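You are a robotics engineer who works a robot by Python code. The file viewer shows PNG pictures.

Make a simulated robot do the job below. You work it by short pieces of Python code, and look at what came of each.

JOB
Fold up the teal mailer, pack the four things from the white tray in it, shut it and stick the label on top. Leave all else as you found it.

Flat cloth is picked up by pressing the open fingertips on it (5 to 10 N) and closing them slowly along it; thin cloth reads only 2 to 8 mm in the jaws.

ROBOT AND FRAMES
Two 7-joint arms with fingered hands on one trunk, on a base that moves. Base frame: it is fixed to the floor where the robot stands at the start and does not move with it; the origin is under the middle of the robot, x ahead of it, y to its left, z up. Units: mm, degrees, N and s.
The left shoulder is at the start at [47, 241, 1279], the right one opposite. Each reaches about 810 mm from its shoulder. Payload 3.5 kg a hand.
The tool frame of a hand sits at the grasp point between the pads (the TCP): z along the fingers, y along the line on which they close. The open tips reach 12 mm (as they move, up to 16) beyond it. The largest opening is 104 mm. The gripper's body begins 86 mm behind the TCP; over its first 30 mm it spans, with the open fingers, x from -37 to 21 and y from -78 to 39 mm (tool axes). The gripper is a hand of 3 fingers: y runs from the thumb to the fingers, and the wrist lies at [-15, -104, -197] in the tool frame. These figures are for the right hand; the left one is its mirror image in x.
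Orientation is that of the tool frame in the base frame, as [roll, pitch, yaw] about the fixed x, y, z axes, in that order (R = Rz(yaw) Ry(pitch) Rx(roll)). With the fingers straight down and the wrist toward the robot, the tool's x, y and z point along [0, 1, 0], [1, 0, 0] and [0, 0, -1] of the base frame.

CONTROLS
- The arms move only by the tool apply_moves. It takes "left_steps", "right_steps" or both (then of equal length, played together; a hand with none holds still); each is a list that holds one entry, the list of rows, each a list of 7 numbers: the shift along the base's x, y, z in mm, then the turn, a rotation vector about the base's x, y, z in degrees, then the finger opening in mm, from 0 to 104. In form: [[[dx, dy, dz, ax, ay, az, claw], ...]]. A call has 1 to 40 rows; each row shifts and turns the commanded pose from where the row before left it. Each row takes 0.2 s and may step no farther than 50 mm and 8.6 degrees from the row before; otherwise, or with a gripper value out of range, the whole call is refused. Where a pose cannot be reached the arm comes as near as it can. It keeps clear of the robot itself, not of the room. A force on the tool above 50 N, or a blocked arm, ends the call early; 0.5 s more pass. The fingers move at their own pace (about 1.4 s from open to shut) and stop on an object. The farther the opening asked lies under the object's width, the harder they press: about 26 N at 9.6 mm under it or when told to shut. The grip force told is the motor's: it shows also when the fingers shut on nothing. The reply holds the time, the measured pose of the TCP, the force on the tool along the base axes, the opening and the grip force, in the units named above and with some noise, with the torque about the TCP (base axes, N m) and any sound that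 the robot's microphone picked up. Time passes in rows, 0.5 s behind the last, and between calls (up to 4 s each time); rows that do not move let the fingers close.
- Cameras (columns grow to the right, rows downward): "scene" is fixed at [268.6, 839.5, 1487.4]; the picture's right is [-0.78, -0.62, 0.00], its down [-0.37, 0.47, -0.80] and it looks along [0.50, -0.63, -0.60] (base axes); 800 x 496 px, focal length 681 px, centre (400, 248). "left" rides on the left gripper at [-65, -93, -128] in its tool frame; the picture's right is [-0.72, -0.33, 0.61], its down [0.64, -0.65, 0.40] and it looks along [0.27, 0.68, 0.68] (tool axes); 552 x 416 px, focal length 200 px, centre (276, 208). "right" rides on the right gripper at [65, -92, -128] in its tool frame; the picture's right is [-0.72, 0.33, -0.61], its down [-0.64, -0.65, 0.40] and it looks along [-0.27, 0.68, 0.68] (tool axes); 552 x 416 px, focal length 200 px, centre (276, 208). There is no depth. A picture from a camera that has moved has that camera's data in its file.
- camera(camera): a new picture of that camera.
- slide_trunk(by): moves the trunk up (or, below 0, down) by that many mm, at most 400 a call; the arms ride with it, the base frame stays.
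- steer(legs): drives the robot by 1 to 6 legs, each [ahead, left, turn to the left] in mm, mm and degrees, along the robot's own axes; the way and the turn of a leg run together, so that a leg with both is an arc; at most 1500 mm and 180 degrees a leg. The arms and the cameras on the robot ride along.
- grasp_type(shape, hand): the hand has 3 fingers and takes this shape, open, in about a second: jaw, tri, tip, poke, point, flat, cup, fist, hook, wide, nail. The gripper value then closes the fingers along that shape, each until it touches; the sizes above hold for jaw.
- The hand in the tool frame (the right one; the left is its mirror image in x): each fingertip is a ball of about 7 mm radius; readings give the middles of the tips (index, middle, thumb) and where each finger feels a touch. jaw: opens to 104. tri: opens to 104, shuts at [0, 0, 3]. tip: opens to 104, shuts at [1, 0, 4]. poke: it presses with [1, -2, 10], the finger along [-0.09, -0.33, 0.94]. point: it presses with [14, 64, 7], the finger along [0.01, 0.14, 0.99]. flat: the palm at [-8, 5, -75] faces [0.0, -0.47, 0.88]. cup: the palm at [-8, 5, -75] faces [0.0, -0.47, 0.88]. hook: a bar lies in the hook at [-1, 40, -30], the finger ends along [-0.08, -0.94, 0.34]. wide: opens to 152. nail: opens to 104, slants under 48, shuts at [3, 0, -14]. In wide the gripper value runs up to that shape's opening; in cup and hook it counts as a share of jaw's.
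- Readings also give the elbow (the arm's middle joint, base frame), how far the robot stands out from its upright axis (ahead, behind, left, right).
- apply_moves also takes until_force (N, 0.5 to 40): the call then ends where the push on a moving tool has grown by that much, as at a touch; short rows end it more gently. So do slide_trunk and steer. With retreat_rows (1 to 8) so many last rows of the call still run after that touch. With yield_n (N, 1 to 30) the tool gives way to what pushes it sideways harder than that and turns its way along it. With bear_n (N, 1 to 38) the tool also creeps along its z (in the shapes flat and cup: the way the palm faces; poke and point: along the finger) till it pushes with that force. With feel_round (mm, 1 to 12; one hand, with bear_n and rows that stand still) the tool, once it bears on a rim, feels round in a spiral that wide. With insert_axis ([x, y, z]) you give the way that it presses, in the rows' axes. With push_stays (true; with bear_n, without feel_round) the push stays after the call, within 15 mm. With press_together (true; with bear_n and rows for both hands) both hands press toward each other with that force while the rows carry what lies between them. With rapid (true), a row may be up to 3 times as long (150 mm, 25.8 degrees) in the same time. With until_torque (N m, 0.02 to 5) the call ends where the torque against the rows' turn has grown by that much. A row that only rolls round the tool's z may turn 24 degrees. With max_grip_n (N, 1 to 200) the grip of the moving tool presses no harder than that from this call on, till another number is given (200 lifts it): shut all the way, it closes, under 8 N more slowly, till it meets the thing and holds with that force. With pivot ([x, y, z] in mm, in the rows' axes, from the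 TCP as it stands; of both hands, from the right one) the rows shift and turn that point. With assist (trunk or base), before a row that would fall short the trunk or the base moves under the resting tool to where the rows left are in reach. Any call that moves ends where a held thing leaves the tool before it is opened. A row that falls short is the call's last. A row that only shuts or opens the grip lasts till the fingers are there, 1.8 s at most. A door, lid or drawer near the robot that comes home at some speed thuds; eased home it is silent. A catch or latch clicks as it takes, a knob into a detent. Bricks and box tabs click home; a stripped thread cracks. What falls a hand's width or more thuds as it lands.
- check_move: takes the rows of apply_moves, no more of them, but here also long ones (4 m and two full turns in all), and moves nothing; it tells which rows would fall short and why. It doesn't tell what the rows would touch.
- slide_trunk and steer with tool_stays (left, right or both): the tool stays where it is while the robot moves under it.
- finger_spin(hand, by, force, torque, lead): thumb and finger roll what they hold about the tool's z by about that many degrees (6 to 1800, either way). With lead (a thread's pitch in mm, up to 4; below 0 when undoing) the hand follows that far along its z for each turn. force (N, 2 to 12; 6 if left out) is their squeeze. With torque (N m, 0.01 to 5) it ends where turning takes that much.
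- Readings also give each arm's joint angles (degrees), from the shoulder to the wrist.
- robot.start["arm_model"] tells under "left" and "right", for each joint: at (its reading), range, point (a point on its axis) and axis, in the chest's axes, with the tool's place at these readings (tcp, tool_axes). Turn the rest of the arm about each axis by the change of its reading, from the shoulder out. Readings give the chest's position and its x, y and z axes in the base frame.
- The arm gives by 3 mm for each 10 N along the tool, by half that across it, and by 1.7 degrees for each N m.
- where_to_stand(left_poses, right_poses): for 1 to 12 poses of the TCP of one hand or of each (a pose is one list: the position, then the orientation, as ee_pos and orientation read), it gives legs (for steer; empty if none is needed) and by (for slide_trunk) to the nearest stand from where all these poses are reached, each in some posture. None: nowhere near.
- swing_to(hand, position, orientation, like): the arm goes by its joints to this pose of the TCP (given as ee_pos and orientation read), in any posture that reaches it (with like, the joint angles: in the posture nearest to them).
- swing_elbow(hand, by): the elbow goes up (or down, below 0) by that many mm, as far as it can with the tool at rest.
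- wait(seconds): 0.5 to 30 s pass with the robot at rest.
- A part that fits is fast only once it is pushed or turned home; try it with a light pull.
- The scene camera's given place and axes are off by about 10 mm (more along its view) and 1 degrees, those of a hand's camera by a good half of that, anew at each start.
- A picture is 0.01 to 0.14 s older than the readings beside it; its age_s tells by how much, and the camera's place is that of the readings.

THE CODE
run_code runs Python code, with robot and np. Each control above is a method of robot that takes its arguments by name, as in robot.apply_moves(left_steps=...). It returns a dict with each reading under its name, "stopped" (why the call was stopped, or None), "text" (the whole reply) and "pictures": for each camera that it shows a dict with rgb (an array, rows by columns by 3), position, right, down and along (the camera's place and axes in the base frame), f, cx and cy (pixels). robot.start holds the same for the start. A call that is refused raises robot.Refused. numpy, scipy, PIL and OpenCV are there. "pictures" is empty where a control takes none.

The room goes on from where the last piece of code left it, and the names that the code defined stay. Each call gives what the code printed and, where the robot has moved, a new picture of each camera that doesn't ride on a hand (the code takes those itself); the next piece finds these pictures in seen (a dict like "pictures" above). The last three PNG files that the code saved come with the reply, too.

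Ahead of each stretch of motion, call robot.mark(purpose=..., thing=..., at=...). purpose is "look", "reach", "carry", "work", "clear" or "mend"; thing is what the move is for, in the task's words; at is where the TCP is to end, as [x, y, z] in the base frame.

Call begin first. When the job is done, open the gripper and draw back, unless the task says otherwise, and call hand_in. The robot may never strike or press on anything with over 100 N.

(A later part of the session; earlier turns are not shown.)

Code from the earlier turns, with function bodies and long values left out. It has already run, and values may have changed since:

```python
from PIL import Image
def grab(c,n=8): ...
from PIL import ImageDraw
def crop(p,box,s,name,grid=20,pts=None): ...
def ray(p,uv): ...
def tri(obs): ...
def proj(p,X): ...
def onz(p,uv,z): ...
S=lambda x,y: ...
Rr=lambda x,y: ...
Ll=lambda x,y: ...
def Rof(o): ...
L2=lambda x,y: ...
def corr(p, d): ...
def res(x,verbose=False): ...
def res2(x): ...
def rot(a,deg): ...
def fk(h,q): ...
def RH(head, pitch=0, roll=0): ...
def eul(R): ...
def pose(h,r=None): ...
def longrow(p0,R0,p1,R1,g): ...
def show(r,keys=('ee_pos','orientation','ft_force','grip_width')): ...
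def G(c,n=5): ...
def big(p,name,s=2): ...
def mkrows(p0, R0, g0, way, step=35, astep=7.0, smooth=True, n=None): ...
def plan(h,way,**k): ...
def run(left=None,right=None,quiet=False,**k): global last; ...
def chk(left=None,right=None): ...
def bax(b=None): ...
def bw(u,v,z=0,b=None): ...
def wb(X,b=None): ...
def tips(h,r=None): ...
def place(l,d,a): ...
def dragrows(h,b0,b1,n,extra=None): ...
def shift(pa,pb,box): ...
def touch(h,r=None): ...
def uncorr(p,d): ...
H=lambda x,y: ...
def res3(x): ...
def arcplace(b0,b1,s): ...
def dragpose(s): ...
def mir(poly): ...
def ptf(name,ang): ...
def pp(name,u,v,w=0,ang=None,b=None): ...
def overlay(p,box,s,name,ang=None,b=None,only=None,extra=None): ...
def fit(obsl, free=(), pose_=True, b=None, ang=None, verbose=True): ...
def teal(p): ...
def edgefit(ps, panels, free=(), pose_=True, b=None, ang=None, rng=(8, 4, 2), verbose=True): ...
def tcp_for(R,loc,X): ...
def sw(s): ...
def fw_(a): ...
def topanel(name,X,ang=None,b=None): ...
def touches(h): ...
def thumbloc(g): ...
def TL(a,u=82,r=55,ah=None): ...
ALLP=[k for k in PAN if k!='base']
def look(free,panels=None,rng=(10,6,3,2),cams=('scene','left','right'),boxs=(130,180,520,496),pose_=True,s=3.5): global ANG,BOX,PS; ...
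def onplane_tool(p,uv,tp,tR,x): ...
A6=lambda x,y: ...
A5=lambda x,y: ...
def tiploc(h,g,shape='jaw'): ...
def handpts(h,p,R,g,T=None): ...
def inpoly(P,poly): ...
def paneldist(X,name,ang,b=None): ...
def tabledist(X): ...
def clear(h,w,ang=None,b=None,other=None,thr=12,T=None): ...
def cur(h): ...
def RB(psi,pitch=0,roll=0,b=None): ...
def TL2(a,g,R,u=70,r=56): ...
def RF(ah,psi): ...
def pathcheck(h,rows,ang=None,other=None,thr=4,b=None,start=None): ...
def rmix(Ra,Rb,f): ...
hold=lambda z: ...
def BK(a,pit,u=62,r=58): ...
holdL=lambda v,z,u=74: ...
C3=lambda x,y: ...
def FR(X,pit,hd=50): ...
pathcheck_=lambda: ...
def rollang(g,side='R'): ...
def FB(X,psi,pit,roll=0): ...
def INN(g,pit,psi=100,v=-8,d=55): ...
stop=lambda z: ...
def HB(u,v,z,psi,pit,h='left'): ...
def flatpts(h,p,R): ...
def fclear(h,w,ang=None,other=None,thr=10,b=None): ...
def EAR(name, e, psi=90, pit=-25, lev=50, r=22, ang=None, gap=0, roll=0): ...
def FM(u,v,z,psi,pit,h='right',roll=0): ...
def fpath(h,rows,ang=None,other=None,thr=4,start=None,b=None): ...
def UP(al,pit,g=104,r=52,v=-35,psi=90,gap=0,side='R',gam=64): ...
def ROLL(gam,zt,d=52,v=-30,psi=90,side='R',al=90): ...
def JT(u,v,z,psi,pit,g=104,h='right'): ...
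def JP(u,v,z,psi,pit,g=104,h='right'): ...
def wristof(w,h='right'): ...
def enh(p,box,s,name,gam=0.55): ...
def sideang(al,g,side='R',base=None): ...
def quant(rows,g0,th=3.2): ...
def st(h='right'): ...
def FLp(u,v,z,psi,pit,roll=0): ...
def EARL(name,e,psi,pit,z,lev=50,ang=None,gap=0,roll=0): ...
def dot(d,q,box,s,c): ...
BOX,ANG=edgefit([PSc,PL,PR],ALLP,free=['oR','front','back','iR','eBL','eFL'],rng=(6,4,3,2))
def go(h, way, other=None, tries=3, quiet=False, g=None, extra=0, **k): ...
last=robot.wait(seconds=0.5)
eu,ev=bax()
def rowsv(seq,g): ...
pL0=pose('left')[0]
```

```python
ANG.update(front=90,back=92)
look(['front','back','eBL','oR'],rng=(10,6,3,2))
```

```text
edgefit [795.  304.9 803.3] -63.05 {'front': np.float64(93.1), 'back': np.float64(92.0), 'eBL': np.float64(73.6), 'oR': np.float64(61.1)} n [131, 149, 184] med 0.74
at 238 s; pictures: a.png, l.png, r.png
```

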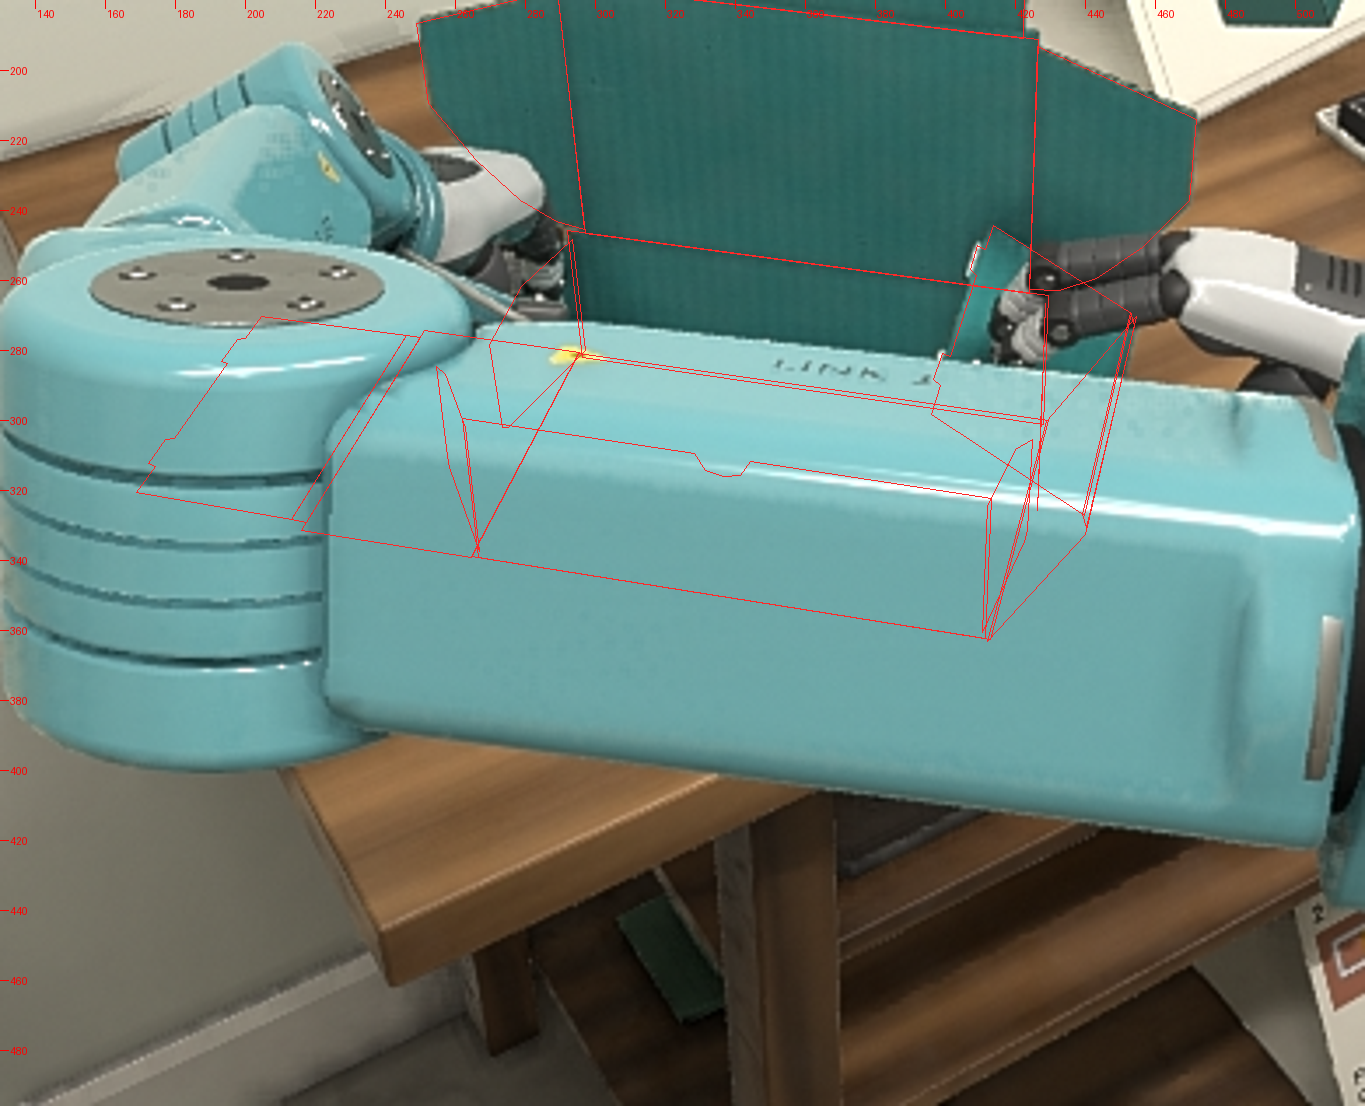

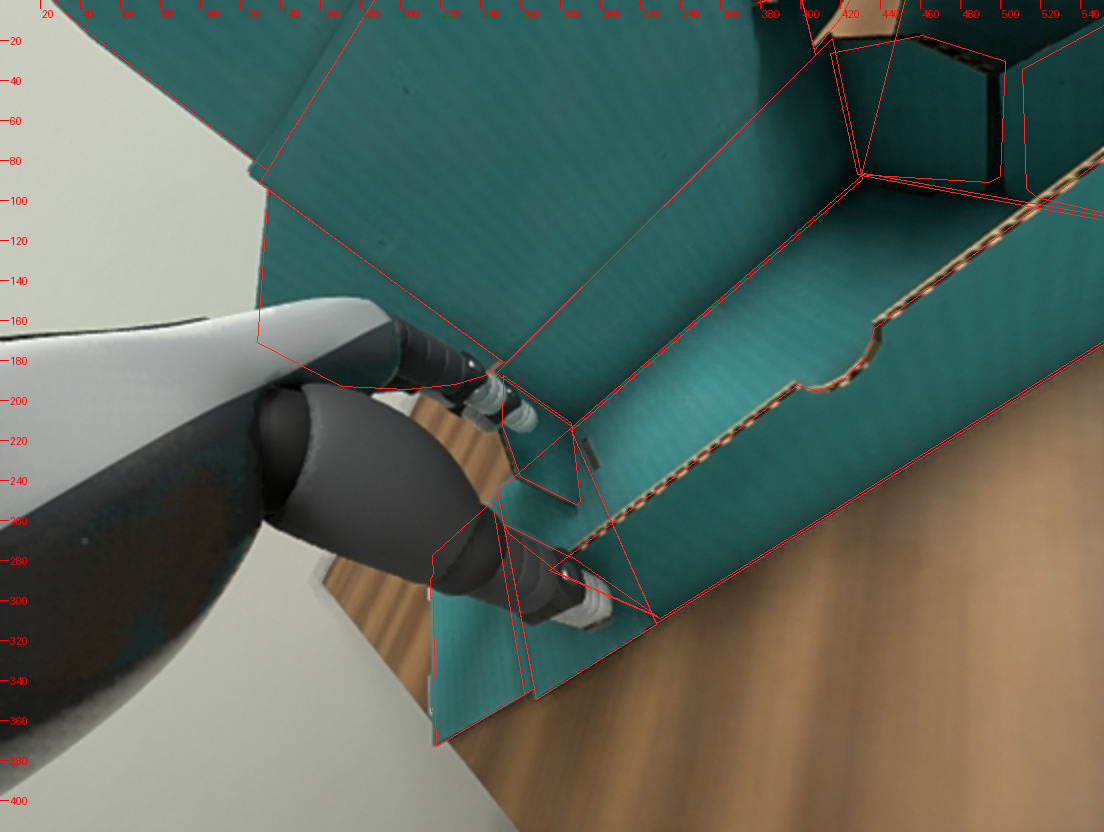

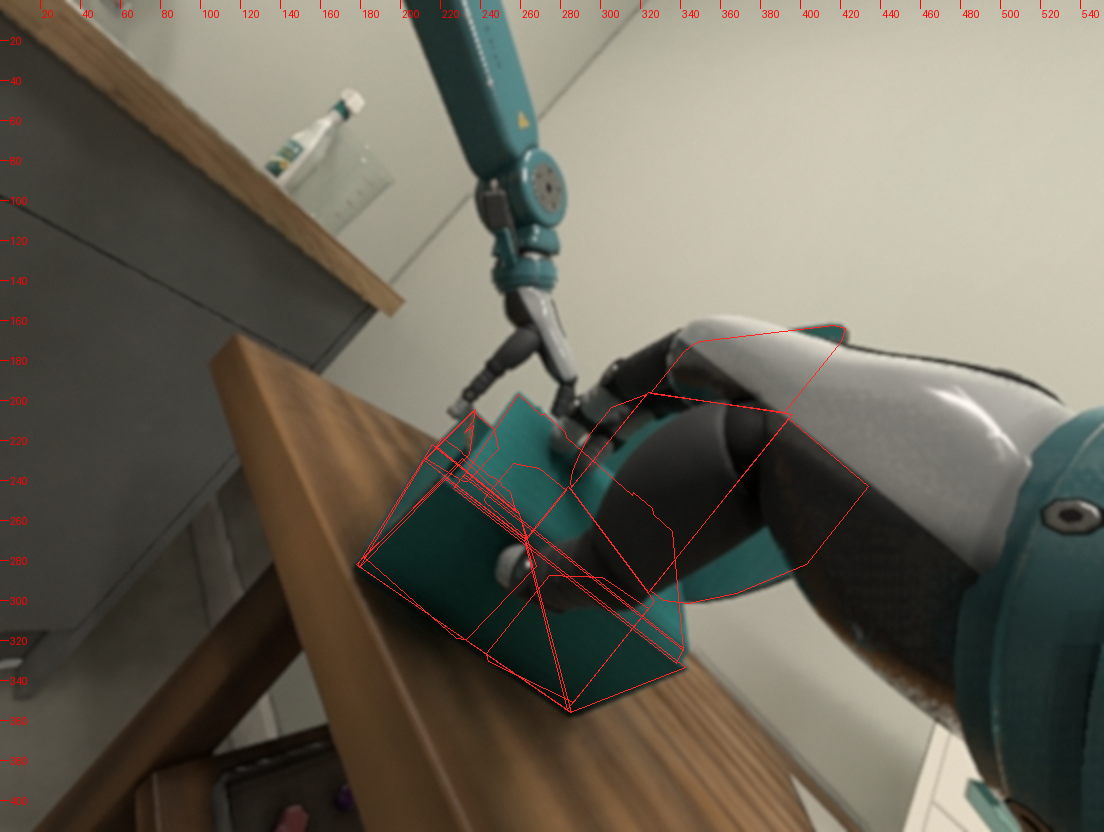

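```python
last=robot.wait(seconds=0.5);show(last);st('left');st()
print([None if x is None else wb(x).round(1) for x in touches('left')])
PL=G('left',6);PR=G('right',6);PSc=G('scene',6)
enh(PL,(340,0,552,200),5,'l.png',gam=0.55);enh(PR,(160,160,360,370),5,'r.png',gam=0.55);enh(PSc,(380,220,480,300),10,'a.png',gam=0.7)
```

```text
t 238.2 stopped None
  left [[871.4, 378.7, 871.1], [172.7, -0.8, 28.1], [-0.1, -0.6, 9.7], 96.9]
  right [[667.2, 269.3, 885.6], [133.2, 0.0, 119.5], [0.0, 0.3, -0.2], 50.9]
[array([-97.7,  14. ,  67.7]), array([-113.8,   28. ,   72.8]), array([-100.2,  -71.8,   57.6])] [None, [9.1, 61.3, 9.3], [-1.2, -35.7, 4.8]] grip 9.7 [[-4.8, 44.7, 5.8], [11.1, 59.6, 2.7], [-0.7, -41.6, 4.9]] F [0.4 0.5 9.7]
[array([106.4, -32.9, 104.4]), array([104.4, -16.7, 102.5]), array([150. , -25. ,  55.8])] None grip 0.2 [[5.6, 32.5, 2.3], [-10.7, 32.0, 4.5], [-0.3, -33.0, 3.6]] F [-0.1 -0.3 -0.2]
[None, array([-111.9,   30.6,   66.5]), array([-99.8, -66. ,  58.5])]
at 238 s; pictures: scene, l.png, r.png, a.png
```

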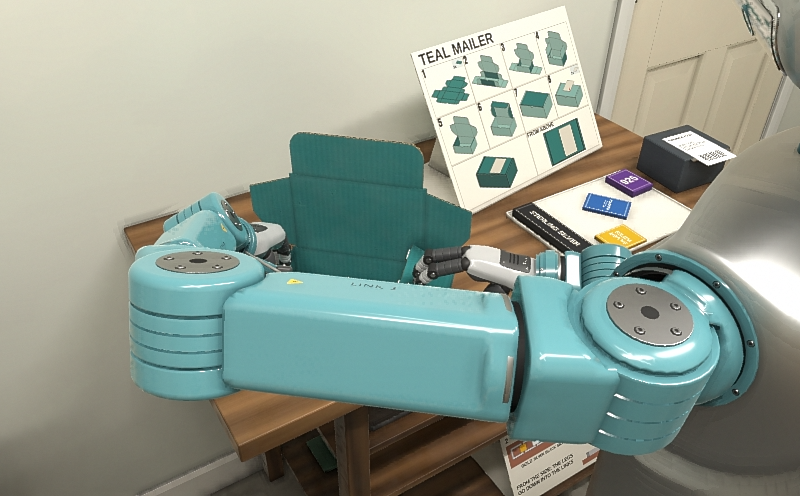

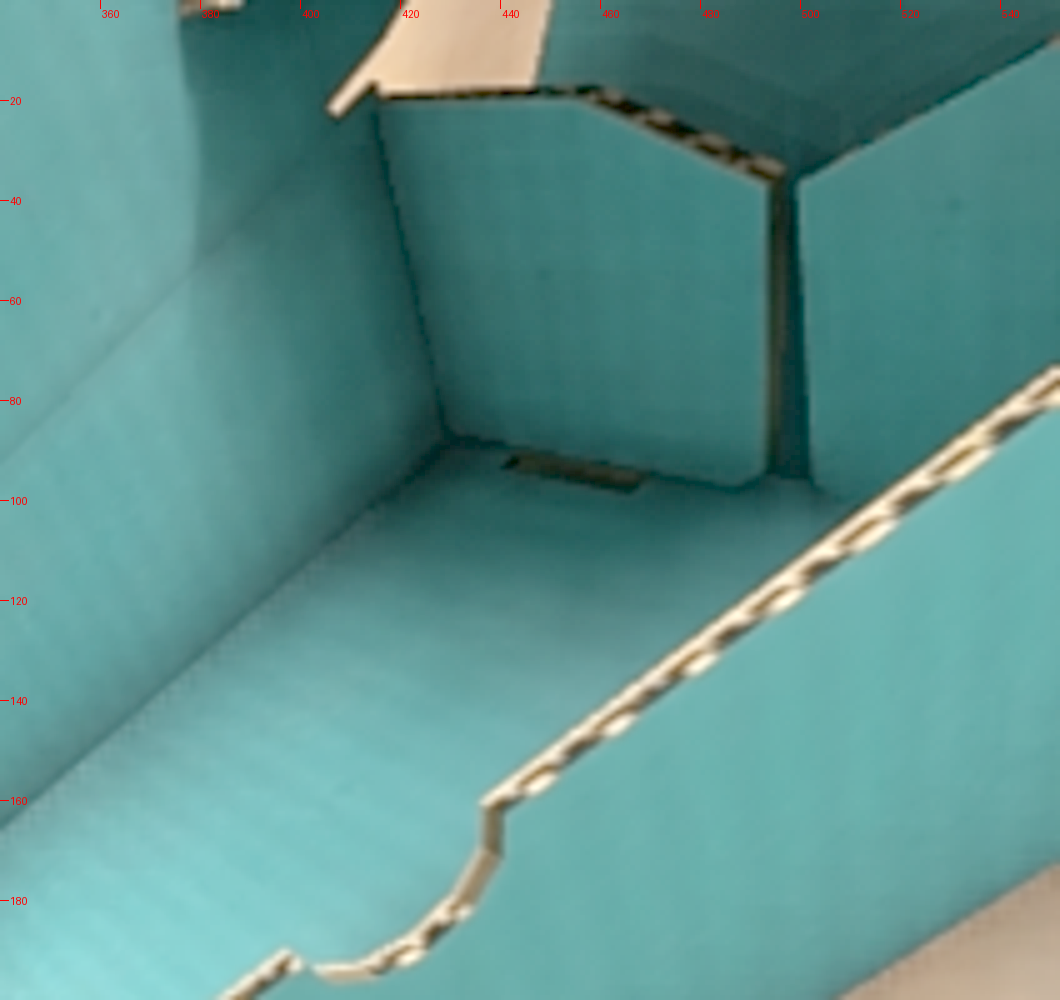

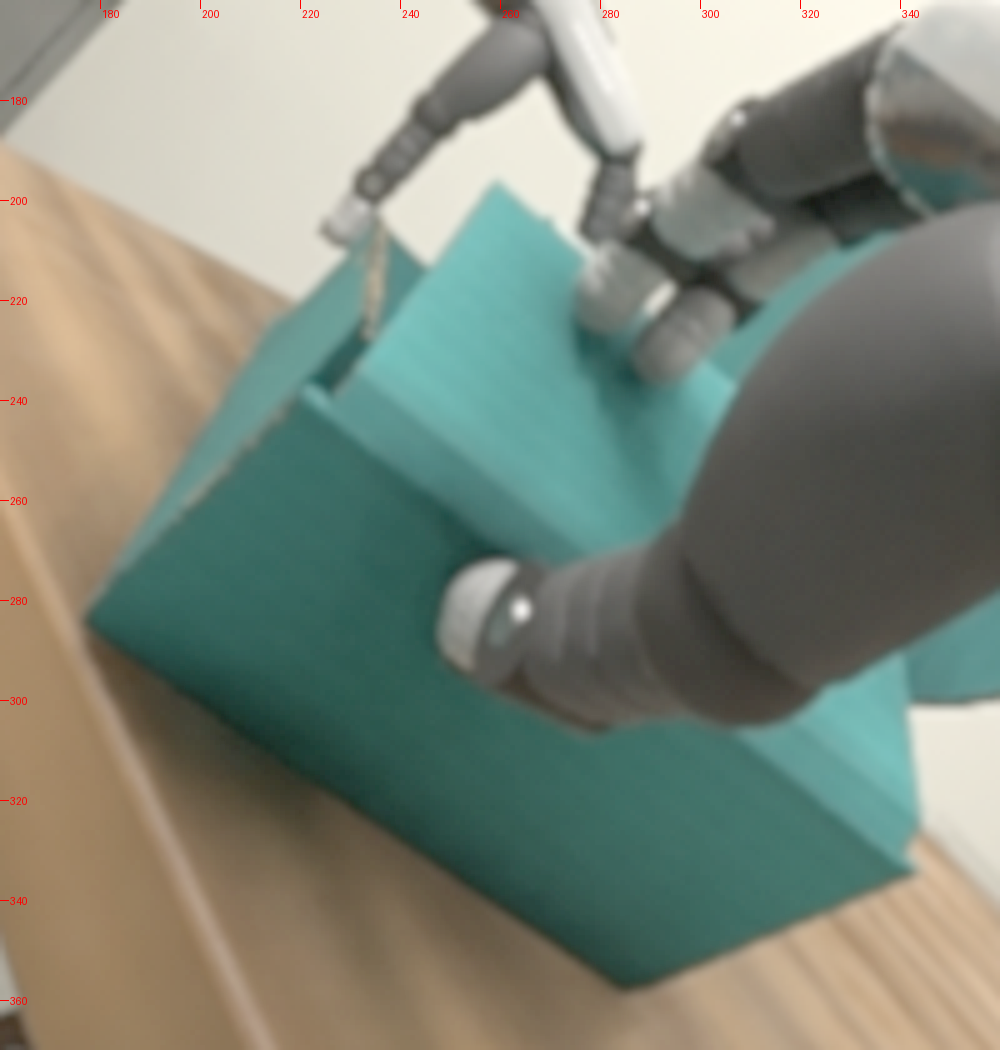

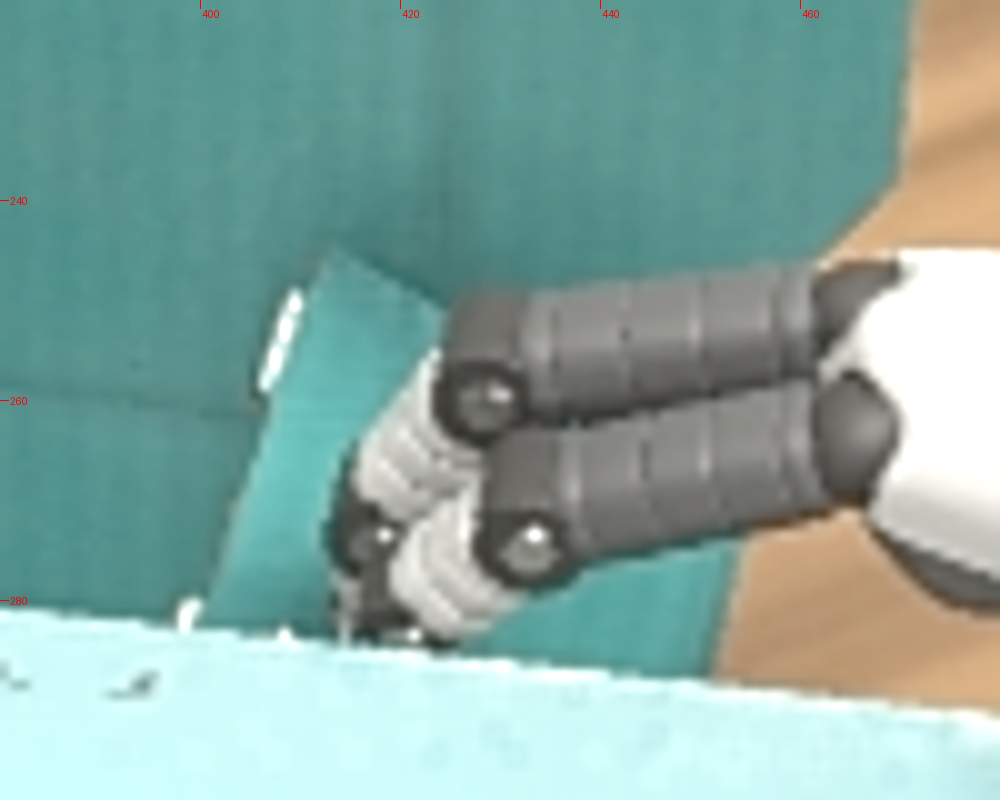

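```python
ANG.update(eBR=90,eFR=90,sR=45,iR=40);A0=dict(ANG);eu,ev=bax();LH=cur('left')
def sideang(al,g,side='R',base=None):
    a=dict(base or A0);a['o'+side]=al;a['s'+side]=min(0.54*g,90) ;a['i'+side]=g-a['s'+side]
    return a
way=[]
for al,pit,r in ((63,58,58),(76,48,53),(88,38,50)):
    a=sideang(al,85);X=pp('oR',107.5+r,-26,-9.5,ang=a);R=RB(90,pit);w=(tcp_for(R,tiploc('right',60)[2],X),R,60.);way.append(w)
    print(al,[wb(w[0]+w[1]@t).round() for t in tiploc('right',60)[1:]],clear('right',w,a,thr=10))
for gam,zt in ((96,49),(110,47)):
    w,a,pit=ROLL(gam,zt,d=50,v=-26,al=89.5);way.append(w);print(gam,round(pit),round(w[2]),[wb(w[0]+w[1]@t).round() for t in tiploc('right',w[2])[1:]],clear('right',w,a,thr=8))
rr=quant(plan('right',way,step=9,astep=4.5),50.6);print(len(rr),[round(r[6]) for r in rr]);t=chk(right=rr)
```

```text
63 [array([101., -15., 108.]), array([141., -26.,  47.])] oR/thumb:-0 sR/thumb:7 iR/index:4+middle:3
76 [array([ 78., -15., 101.]), array([128., -26.,  48.])] oR/thumb:-0 iR/index:2+middle:1
88 [array([ 59., -15.,  92.]), array([117., -26.,  48.])] eFR/thumb:4 oR/thumb:-0 iR/index:1+middle:0
96 28 59 [array([ 52., -15.,  80.]), array([116., -26.,  48.])] eFR/thumb:3 oR/thumb:0 iR/index:0+middle:-0
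110 20 54 [array([ 52., -15.,  67.]), array([116., -26.,  46.])] eFR/thumb:3 oR/thumb:0 iR/index:0+middle:-0
12 [54, 57, 57, 57, 57, 57, 57, 57, 57, 57, 57, 54]
every row is in reach
right fingertips at the last pose, as now bent (base frame): [[733.0, 309.0, 871.0], [740.0, 293.0, 870.0], [680.0, 275.0, 849.0]]
at 238 s; pictures: scene
```

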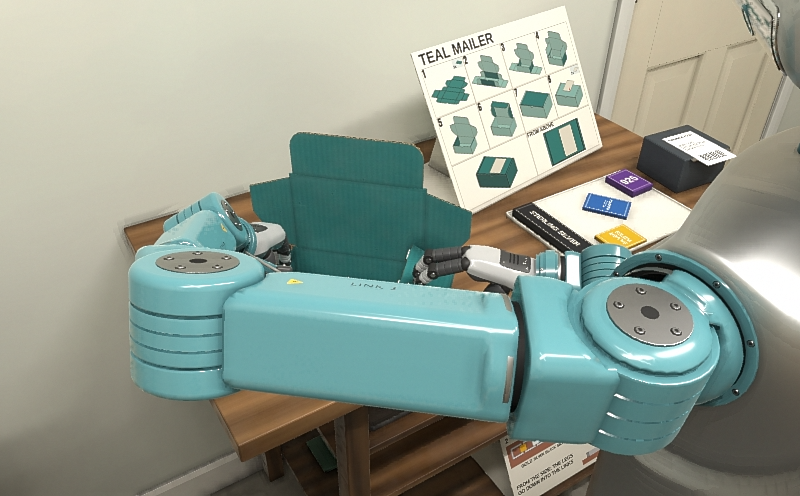

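```python
w,a,pit=ROLL(102,48,d=50,v=-26,al=89.5);way=way[:3]+[w]
rr=plan('right',way,step=9,astep=4.5);rr=[r[:6]+[57.5] for r in rr]
robot.mark(purpose='work',thing='right side wall of the mailer',at=[float(x) for x in w[0]])
run(right=rr,max_grip_n=12);st();st('left')
ANG.update(oR=89,sR=55,iR=47)
look(['front','back','oR','iR'],rng=(8,5,3,2))
```

```text
t 240.7 stopped None
  left [[871.0, 378.4, 871.0], [172.7, -0.9, 28.1], [0.6, -1.2, 9.3], 90.1]
  right [[706.2, 290.2, 868.1], [155.2, -0.2, 117.0], [-3.2, -1.8, 2.4], 56.7]
   ["right joints allow a turn about the tool's z of: [20.0, -220.0]"]
[array([ 53. , -32.8,  77.3]), array([ 52. , -16.5,  75.8]), array([116.6, -27. ,  47.3])] [None, [-12.2, 34.5, 12.3], [0.5, -30.0, 5.6]] grip 0.1 [[5.6, 35.0, 2.4], [-10.7, 35.3, 4.1], [-0.2, -35.3, 3.0]] F [3.7 0.2 2.4]
[array([-96.8,  15.5,  69. ]), array([-113. ,   25.5,   71.6]), array([-100.6,  -75.1,   58.4])] [None, [9.8, 59.4, 10.4], [-0.8, -38.0, 5.1]] grip 4.5 [[-5.2, 46.3, 4.5], [10.8, 56.9, 3.5], [0.3, -44.8, 3.6]] F [0.  1.3 9.3]
edgefit [796.3 311.4 803.3] -63.86 {'front': np.float64(89.7), 'back': np.float64(89.4), 'oR': np.float64(84.0), 'iR': np.float64(49.3)} n [108, 87, 164] med 0.75
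at 242 s; pictures: scene, a.png, l.png, r.png
```

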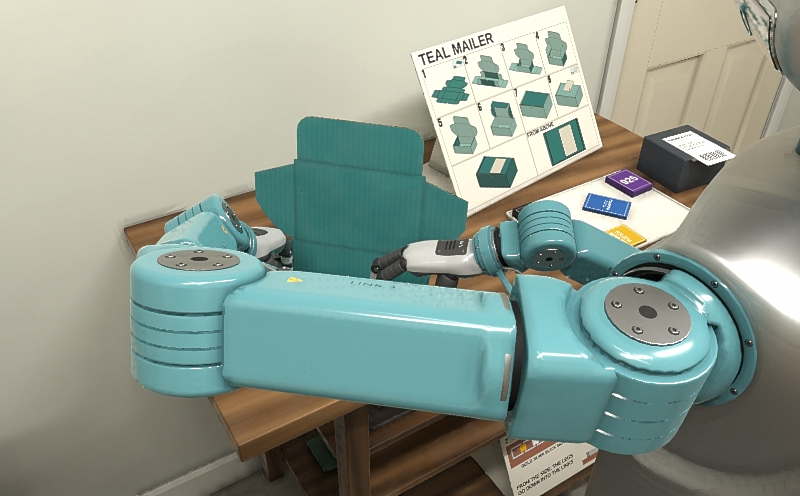

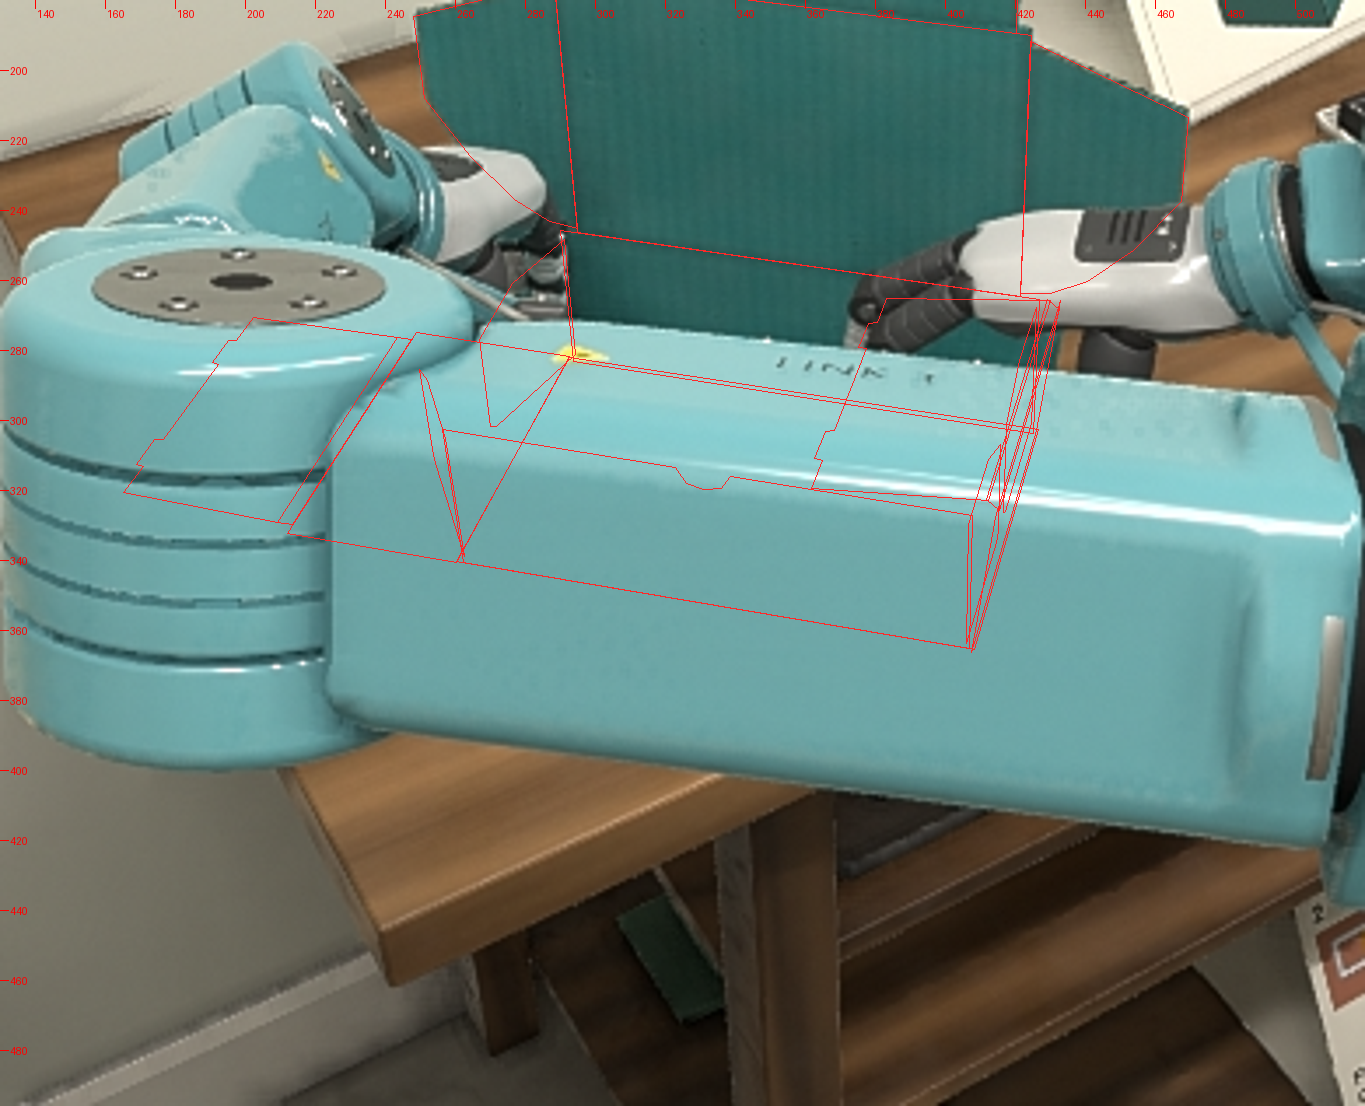

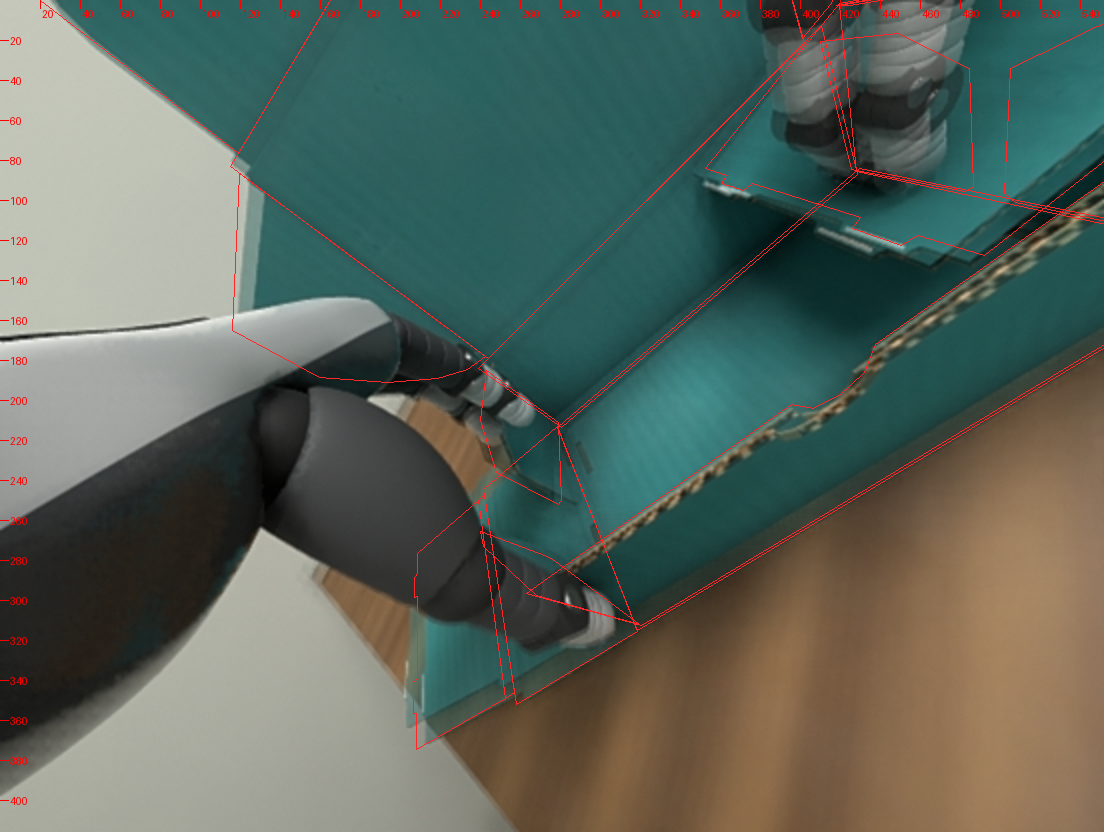

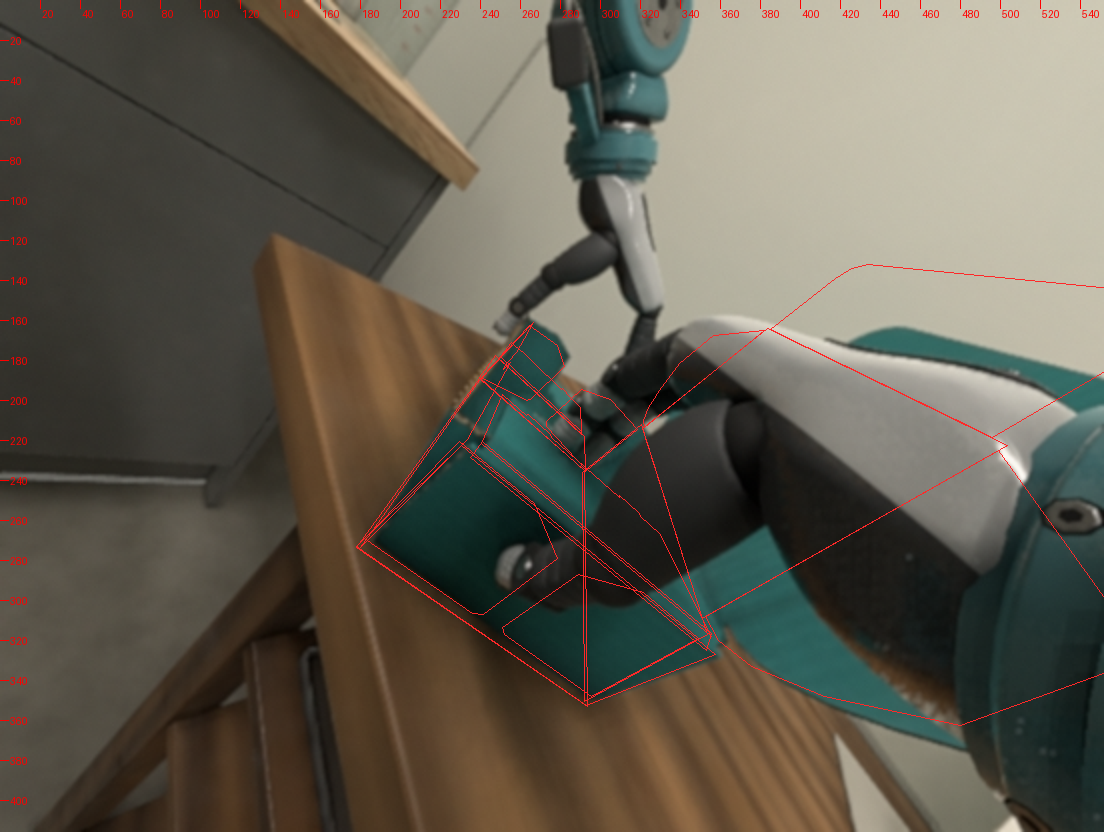

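```python
ANG.update(front=82,back=80)
PL=G('left',6);PR=G('right',6);PSc=G('scene',4)
BOX,ANG=edgefit([PSc,PL,PR],ALLP,free=['oR','front','back','iR','eBL'],rng=(12,8,5,3,2))
overlay(PL,(0,0,552,416),2.2,'l.png');enh(PL,(200,0,552,416),3,'a.png',gam=0.6);overlay(PR,(150,100,420,400),3.5,'r.png')
```

```text
edgefit [805.7 308.4 803.3] -65.01 {'oR': np.float64(80.6), 'front': np.float64(79.6), 'back': np.float64(79.5), 'iR': np.float64(87.8), 'eBL': np.float64(77.8)} n [126, 141, 220] med 0.99
at 242 s; pictures: l.png, a.png, r.png
```

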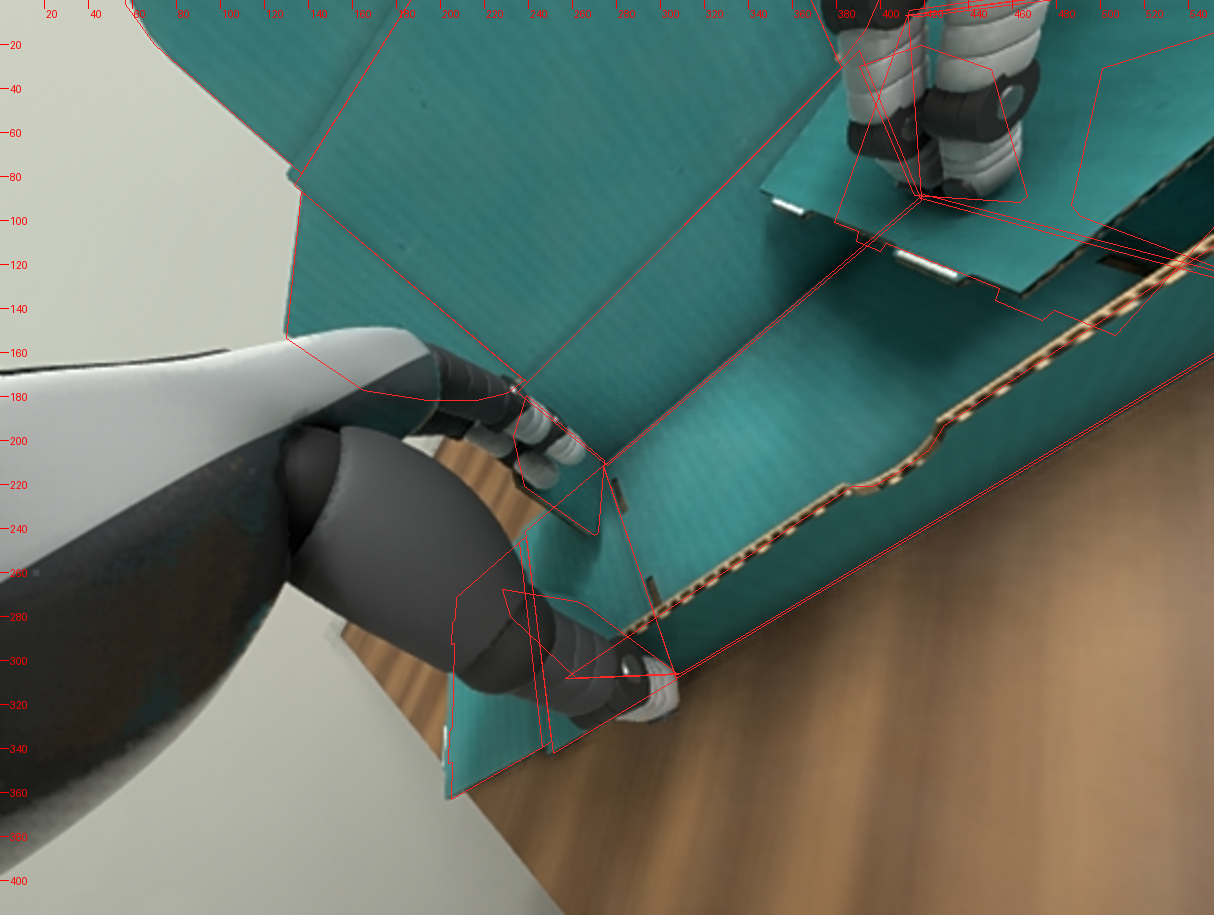

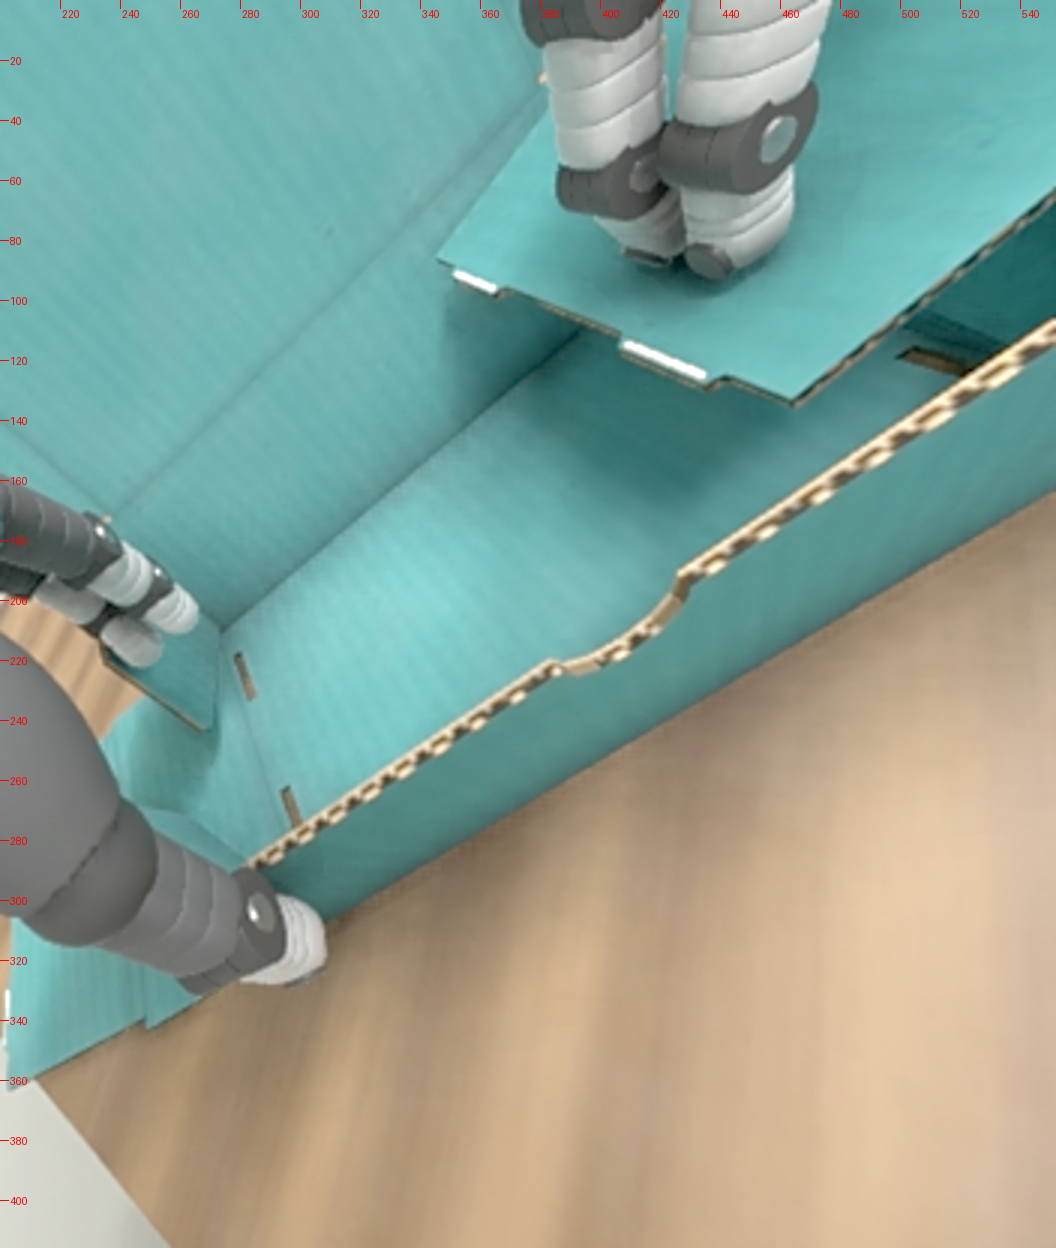

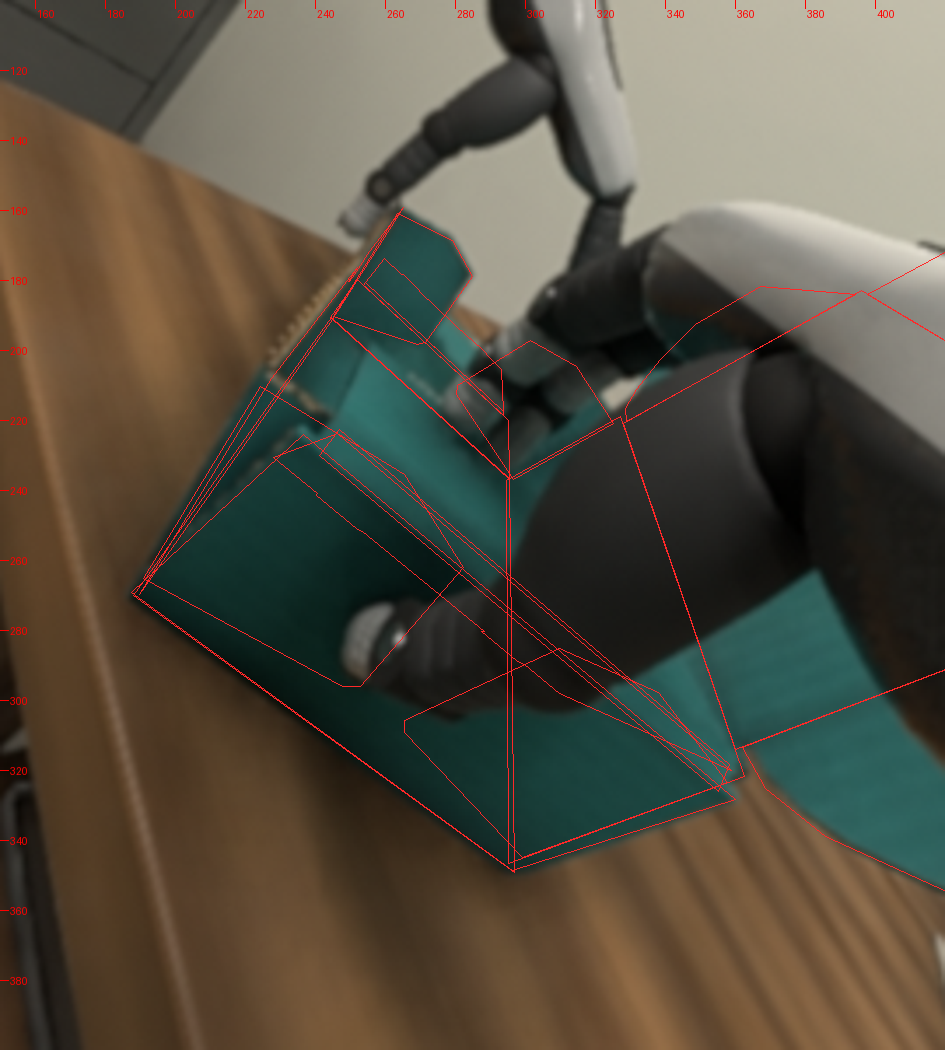

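```python
ANG.update(oR=81,sR=58,iR=50);eu,ev=bax()
cB=wb(pp('eBL',-133.3,134.8,-1.25));print(cB,wb(pp('front',-100,-138.5,-2.5)))
Rq=RB(2,5.5);mid=np.array([11,75.3,-6.5])
p=tcp_for(Rq,mid,bw(cB[0]-0.3,cB[1],cB[2]+7+7));print(wb(p),wb(p+Rq@[0,-75,-7]))
pL,RL=pose('left');print(wb(pL))
robot.mark(purpose='mend',thing='front wall and back left ear of the mailer',at=[float(x) for x in p])
go('left',[(pL+[0,0,9],RL,135),(p,Rq,135)],step=7,g=135,extra=1);st('left');st()
PL=G('left',6);PR=G('right',4);PSc=G('scene',4)
BOX,ANG=edgefit([PSc,PL,PR],ALLP,free=['oR','front','back','eBL'],rng=(5,3,2));eu,ev=bax()
enh(PL,(200,130,440,416),4,'l.png',gam=0.75)
im=Image.open('l.png');d=ImageDraw.Draw(im)
for k,uv in (('eBL',(-166.7,121.5)),('eBL',(-142,134.8)),('eBL',(-105.3,134.8)),('front',(-105.3,-138.5)),('base',(-105.3,67)),('base',(-105.3,-67))): dot(d,proj(PL,pp(k,*uv,-1.25)),(200,130),4,'red')
for x in tips('left'): dot(d,proj(PL,x),(200,130),4,'yellow');dot(d,proj(PL,np.r_[x[:2],803.3+70.5]),(200,130),4,'blue')
im.save('l.png');print(wb(pp('eBL',-133.3,134.8,-1.25)),wb(tips('left')[1]))
```

```text
[-111.22473888   52.3945605    70.39090037] [-100.          -81.18046686   68.84084719]
[-97.93734846 -21.50660135  70.70363992] [-95.3085217  -96.78635015  70.48298187]
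[-88.75309211 -35.81610246  67.7       ]
t 243.0 stopped None
  left [[884.6, 371.0, 867.1], [176.1, 0.4, 27.0], [0.0, -0.8, 0.2], 134.3]
  right [[708.2, 290.0, 866.1], [155.3, 0.1, 116.9], [0.4, -0.6, 0.9], 58.2]
   ["left joints allow a turn about the tool's z of: [40.0, -20.0]"]
[array([-94.2,  50.3,  76.1]), array([-112. ,   50.8,   73.9]), array([-95.5, -99.4,  65.2])] None grip 0.1 [[-6.4, 74.1, -7.2], [11.4, 75.1, -5.1], [0.2, -75.8, -6.6]] F [0.3 0.7 0.2]
[array([ 62.3, -31.4,  75.1]), array([ 62. , -14.9,  73.8]), array([126.9, -23.2,  45.3])] [[5.5, 32.3, 10.2], None, None] grip 0.1 [[5.8, 36.1, 3.1], [-10.7, 35.3, 4.1], [-0.2, -35.3, 3.0]] F [-0.1  0.7  0.9]
edgefit [805.2 308.8 803.3] -65.04 {'oR': np.float64(80.4), 'front': np.float64(79.2), 'back': np.float64(79.2), 'eBL': np.float64(253.1)} n [101, 143, 207] med 0.82
[-97.17068621 106.00160051  60.34244609] [-112.35052771   51.2735264    73.91630331]
at 243 s; pictures: scene, l.png
```

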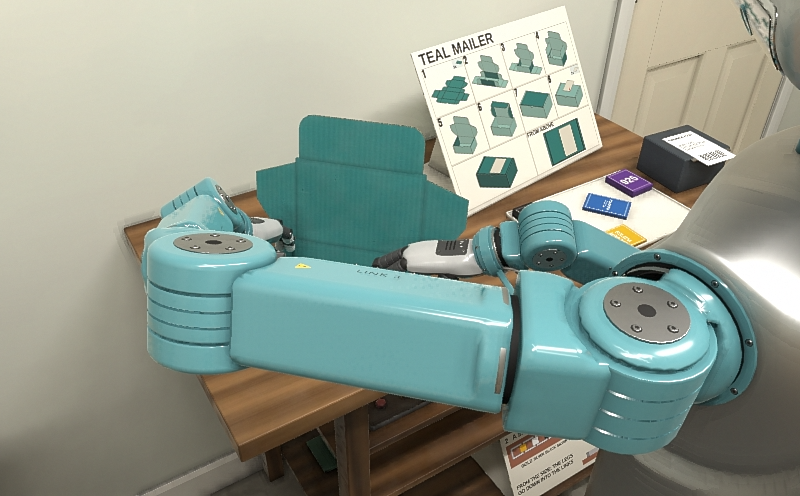

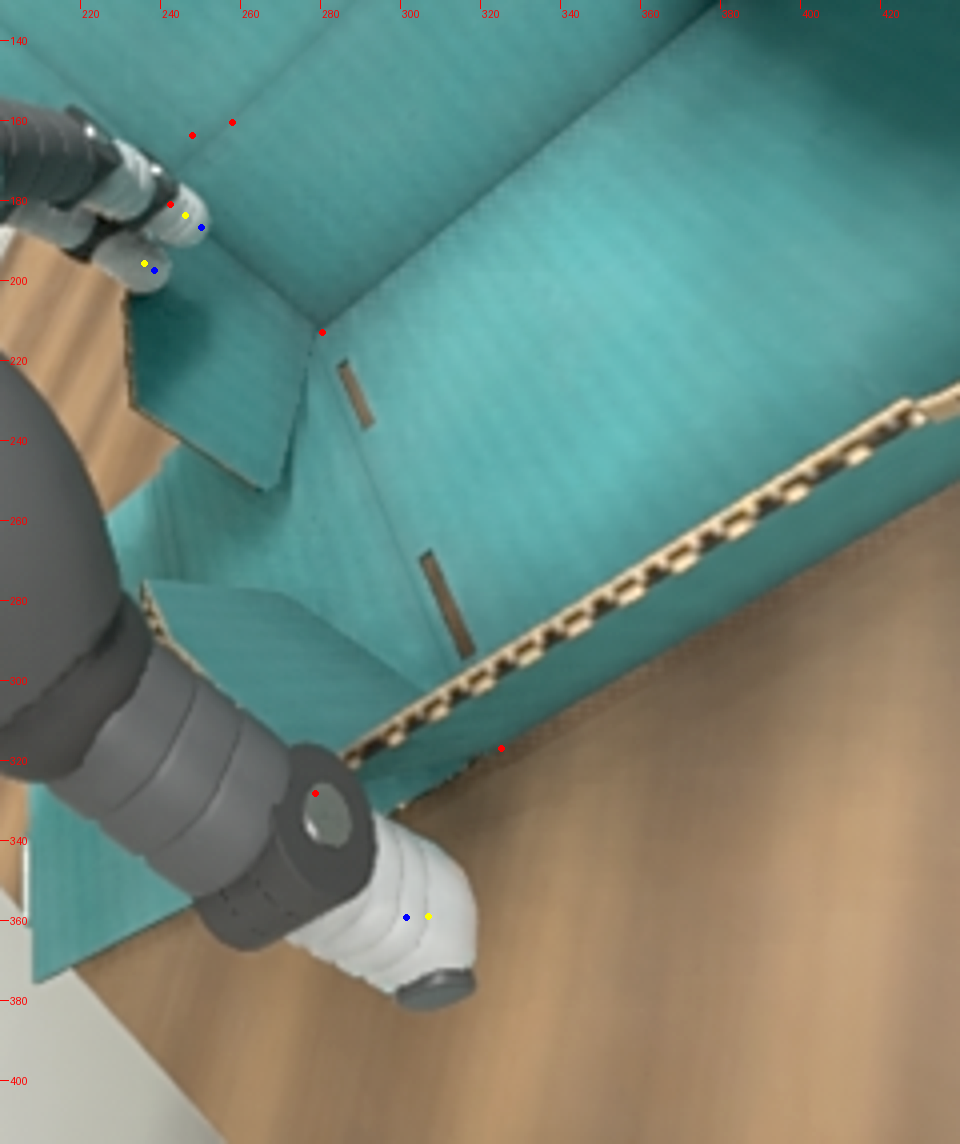

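```python
run(left=rowsv([(0,0,9)],135),quiet=True);print(last['stopped']);st('left')
ANG['eBL']=68
PL=G('left',6)
enh(PL,(200,150,320,270),8,'l.png',gam=0.75)
im=Image.open('l.png');d=ImageDraw.Draw(im)
for e,c in ((62,'orange'),(68,'red'),(74,'purple')):
  for k,uv in (('eBL',(-166.7,121.5)),('eBL',(-142,134.8)),('eBL',(-105.3,134.8)),('eBL',(-166.7,74)),('base',(-105.3,67))): dot(d,proj(PL,pp(k,*uv,-1.25,ang={**ANG,'eBL':e})),(200,150),8,c)
for x in tips('left'): dot(d,proj(PL,x),(200,150),8,'yellow');dot(d,proj(PL,np.r_[x[:2],803.3+70.5]),(200,150),8,'blue')
im.save('l.png');print(wb(pp('eBL',-133.3,134.8,-1.25)),wb(tips('left')[1]))
```

```text
None
[array([-93.2,  50.5,  85.6]), array([-111. ,   51. ,   83.4]), array([-94.4, -99.2,  74.7])] None grip 0.1 [[-6.4, 74.1, -7.2], [11.4, 75.1, -5.1], [0.2, -75.8, -6.6]] F [ 0.  -0.4 -0.8]
[-115.78898462   54.17741095   70.20909607] [-111.04534775   50.99693057   83.41630331]
at 244 s; pictures: scene, l.png
```

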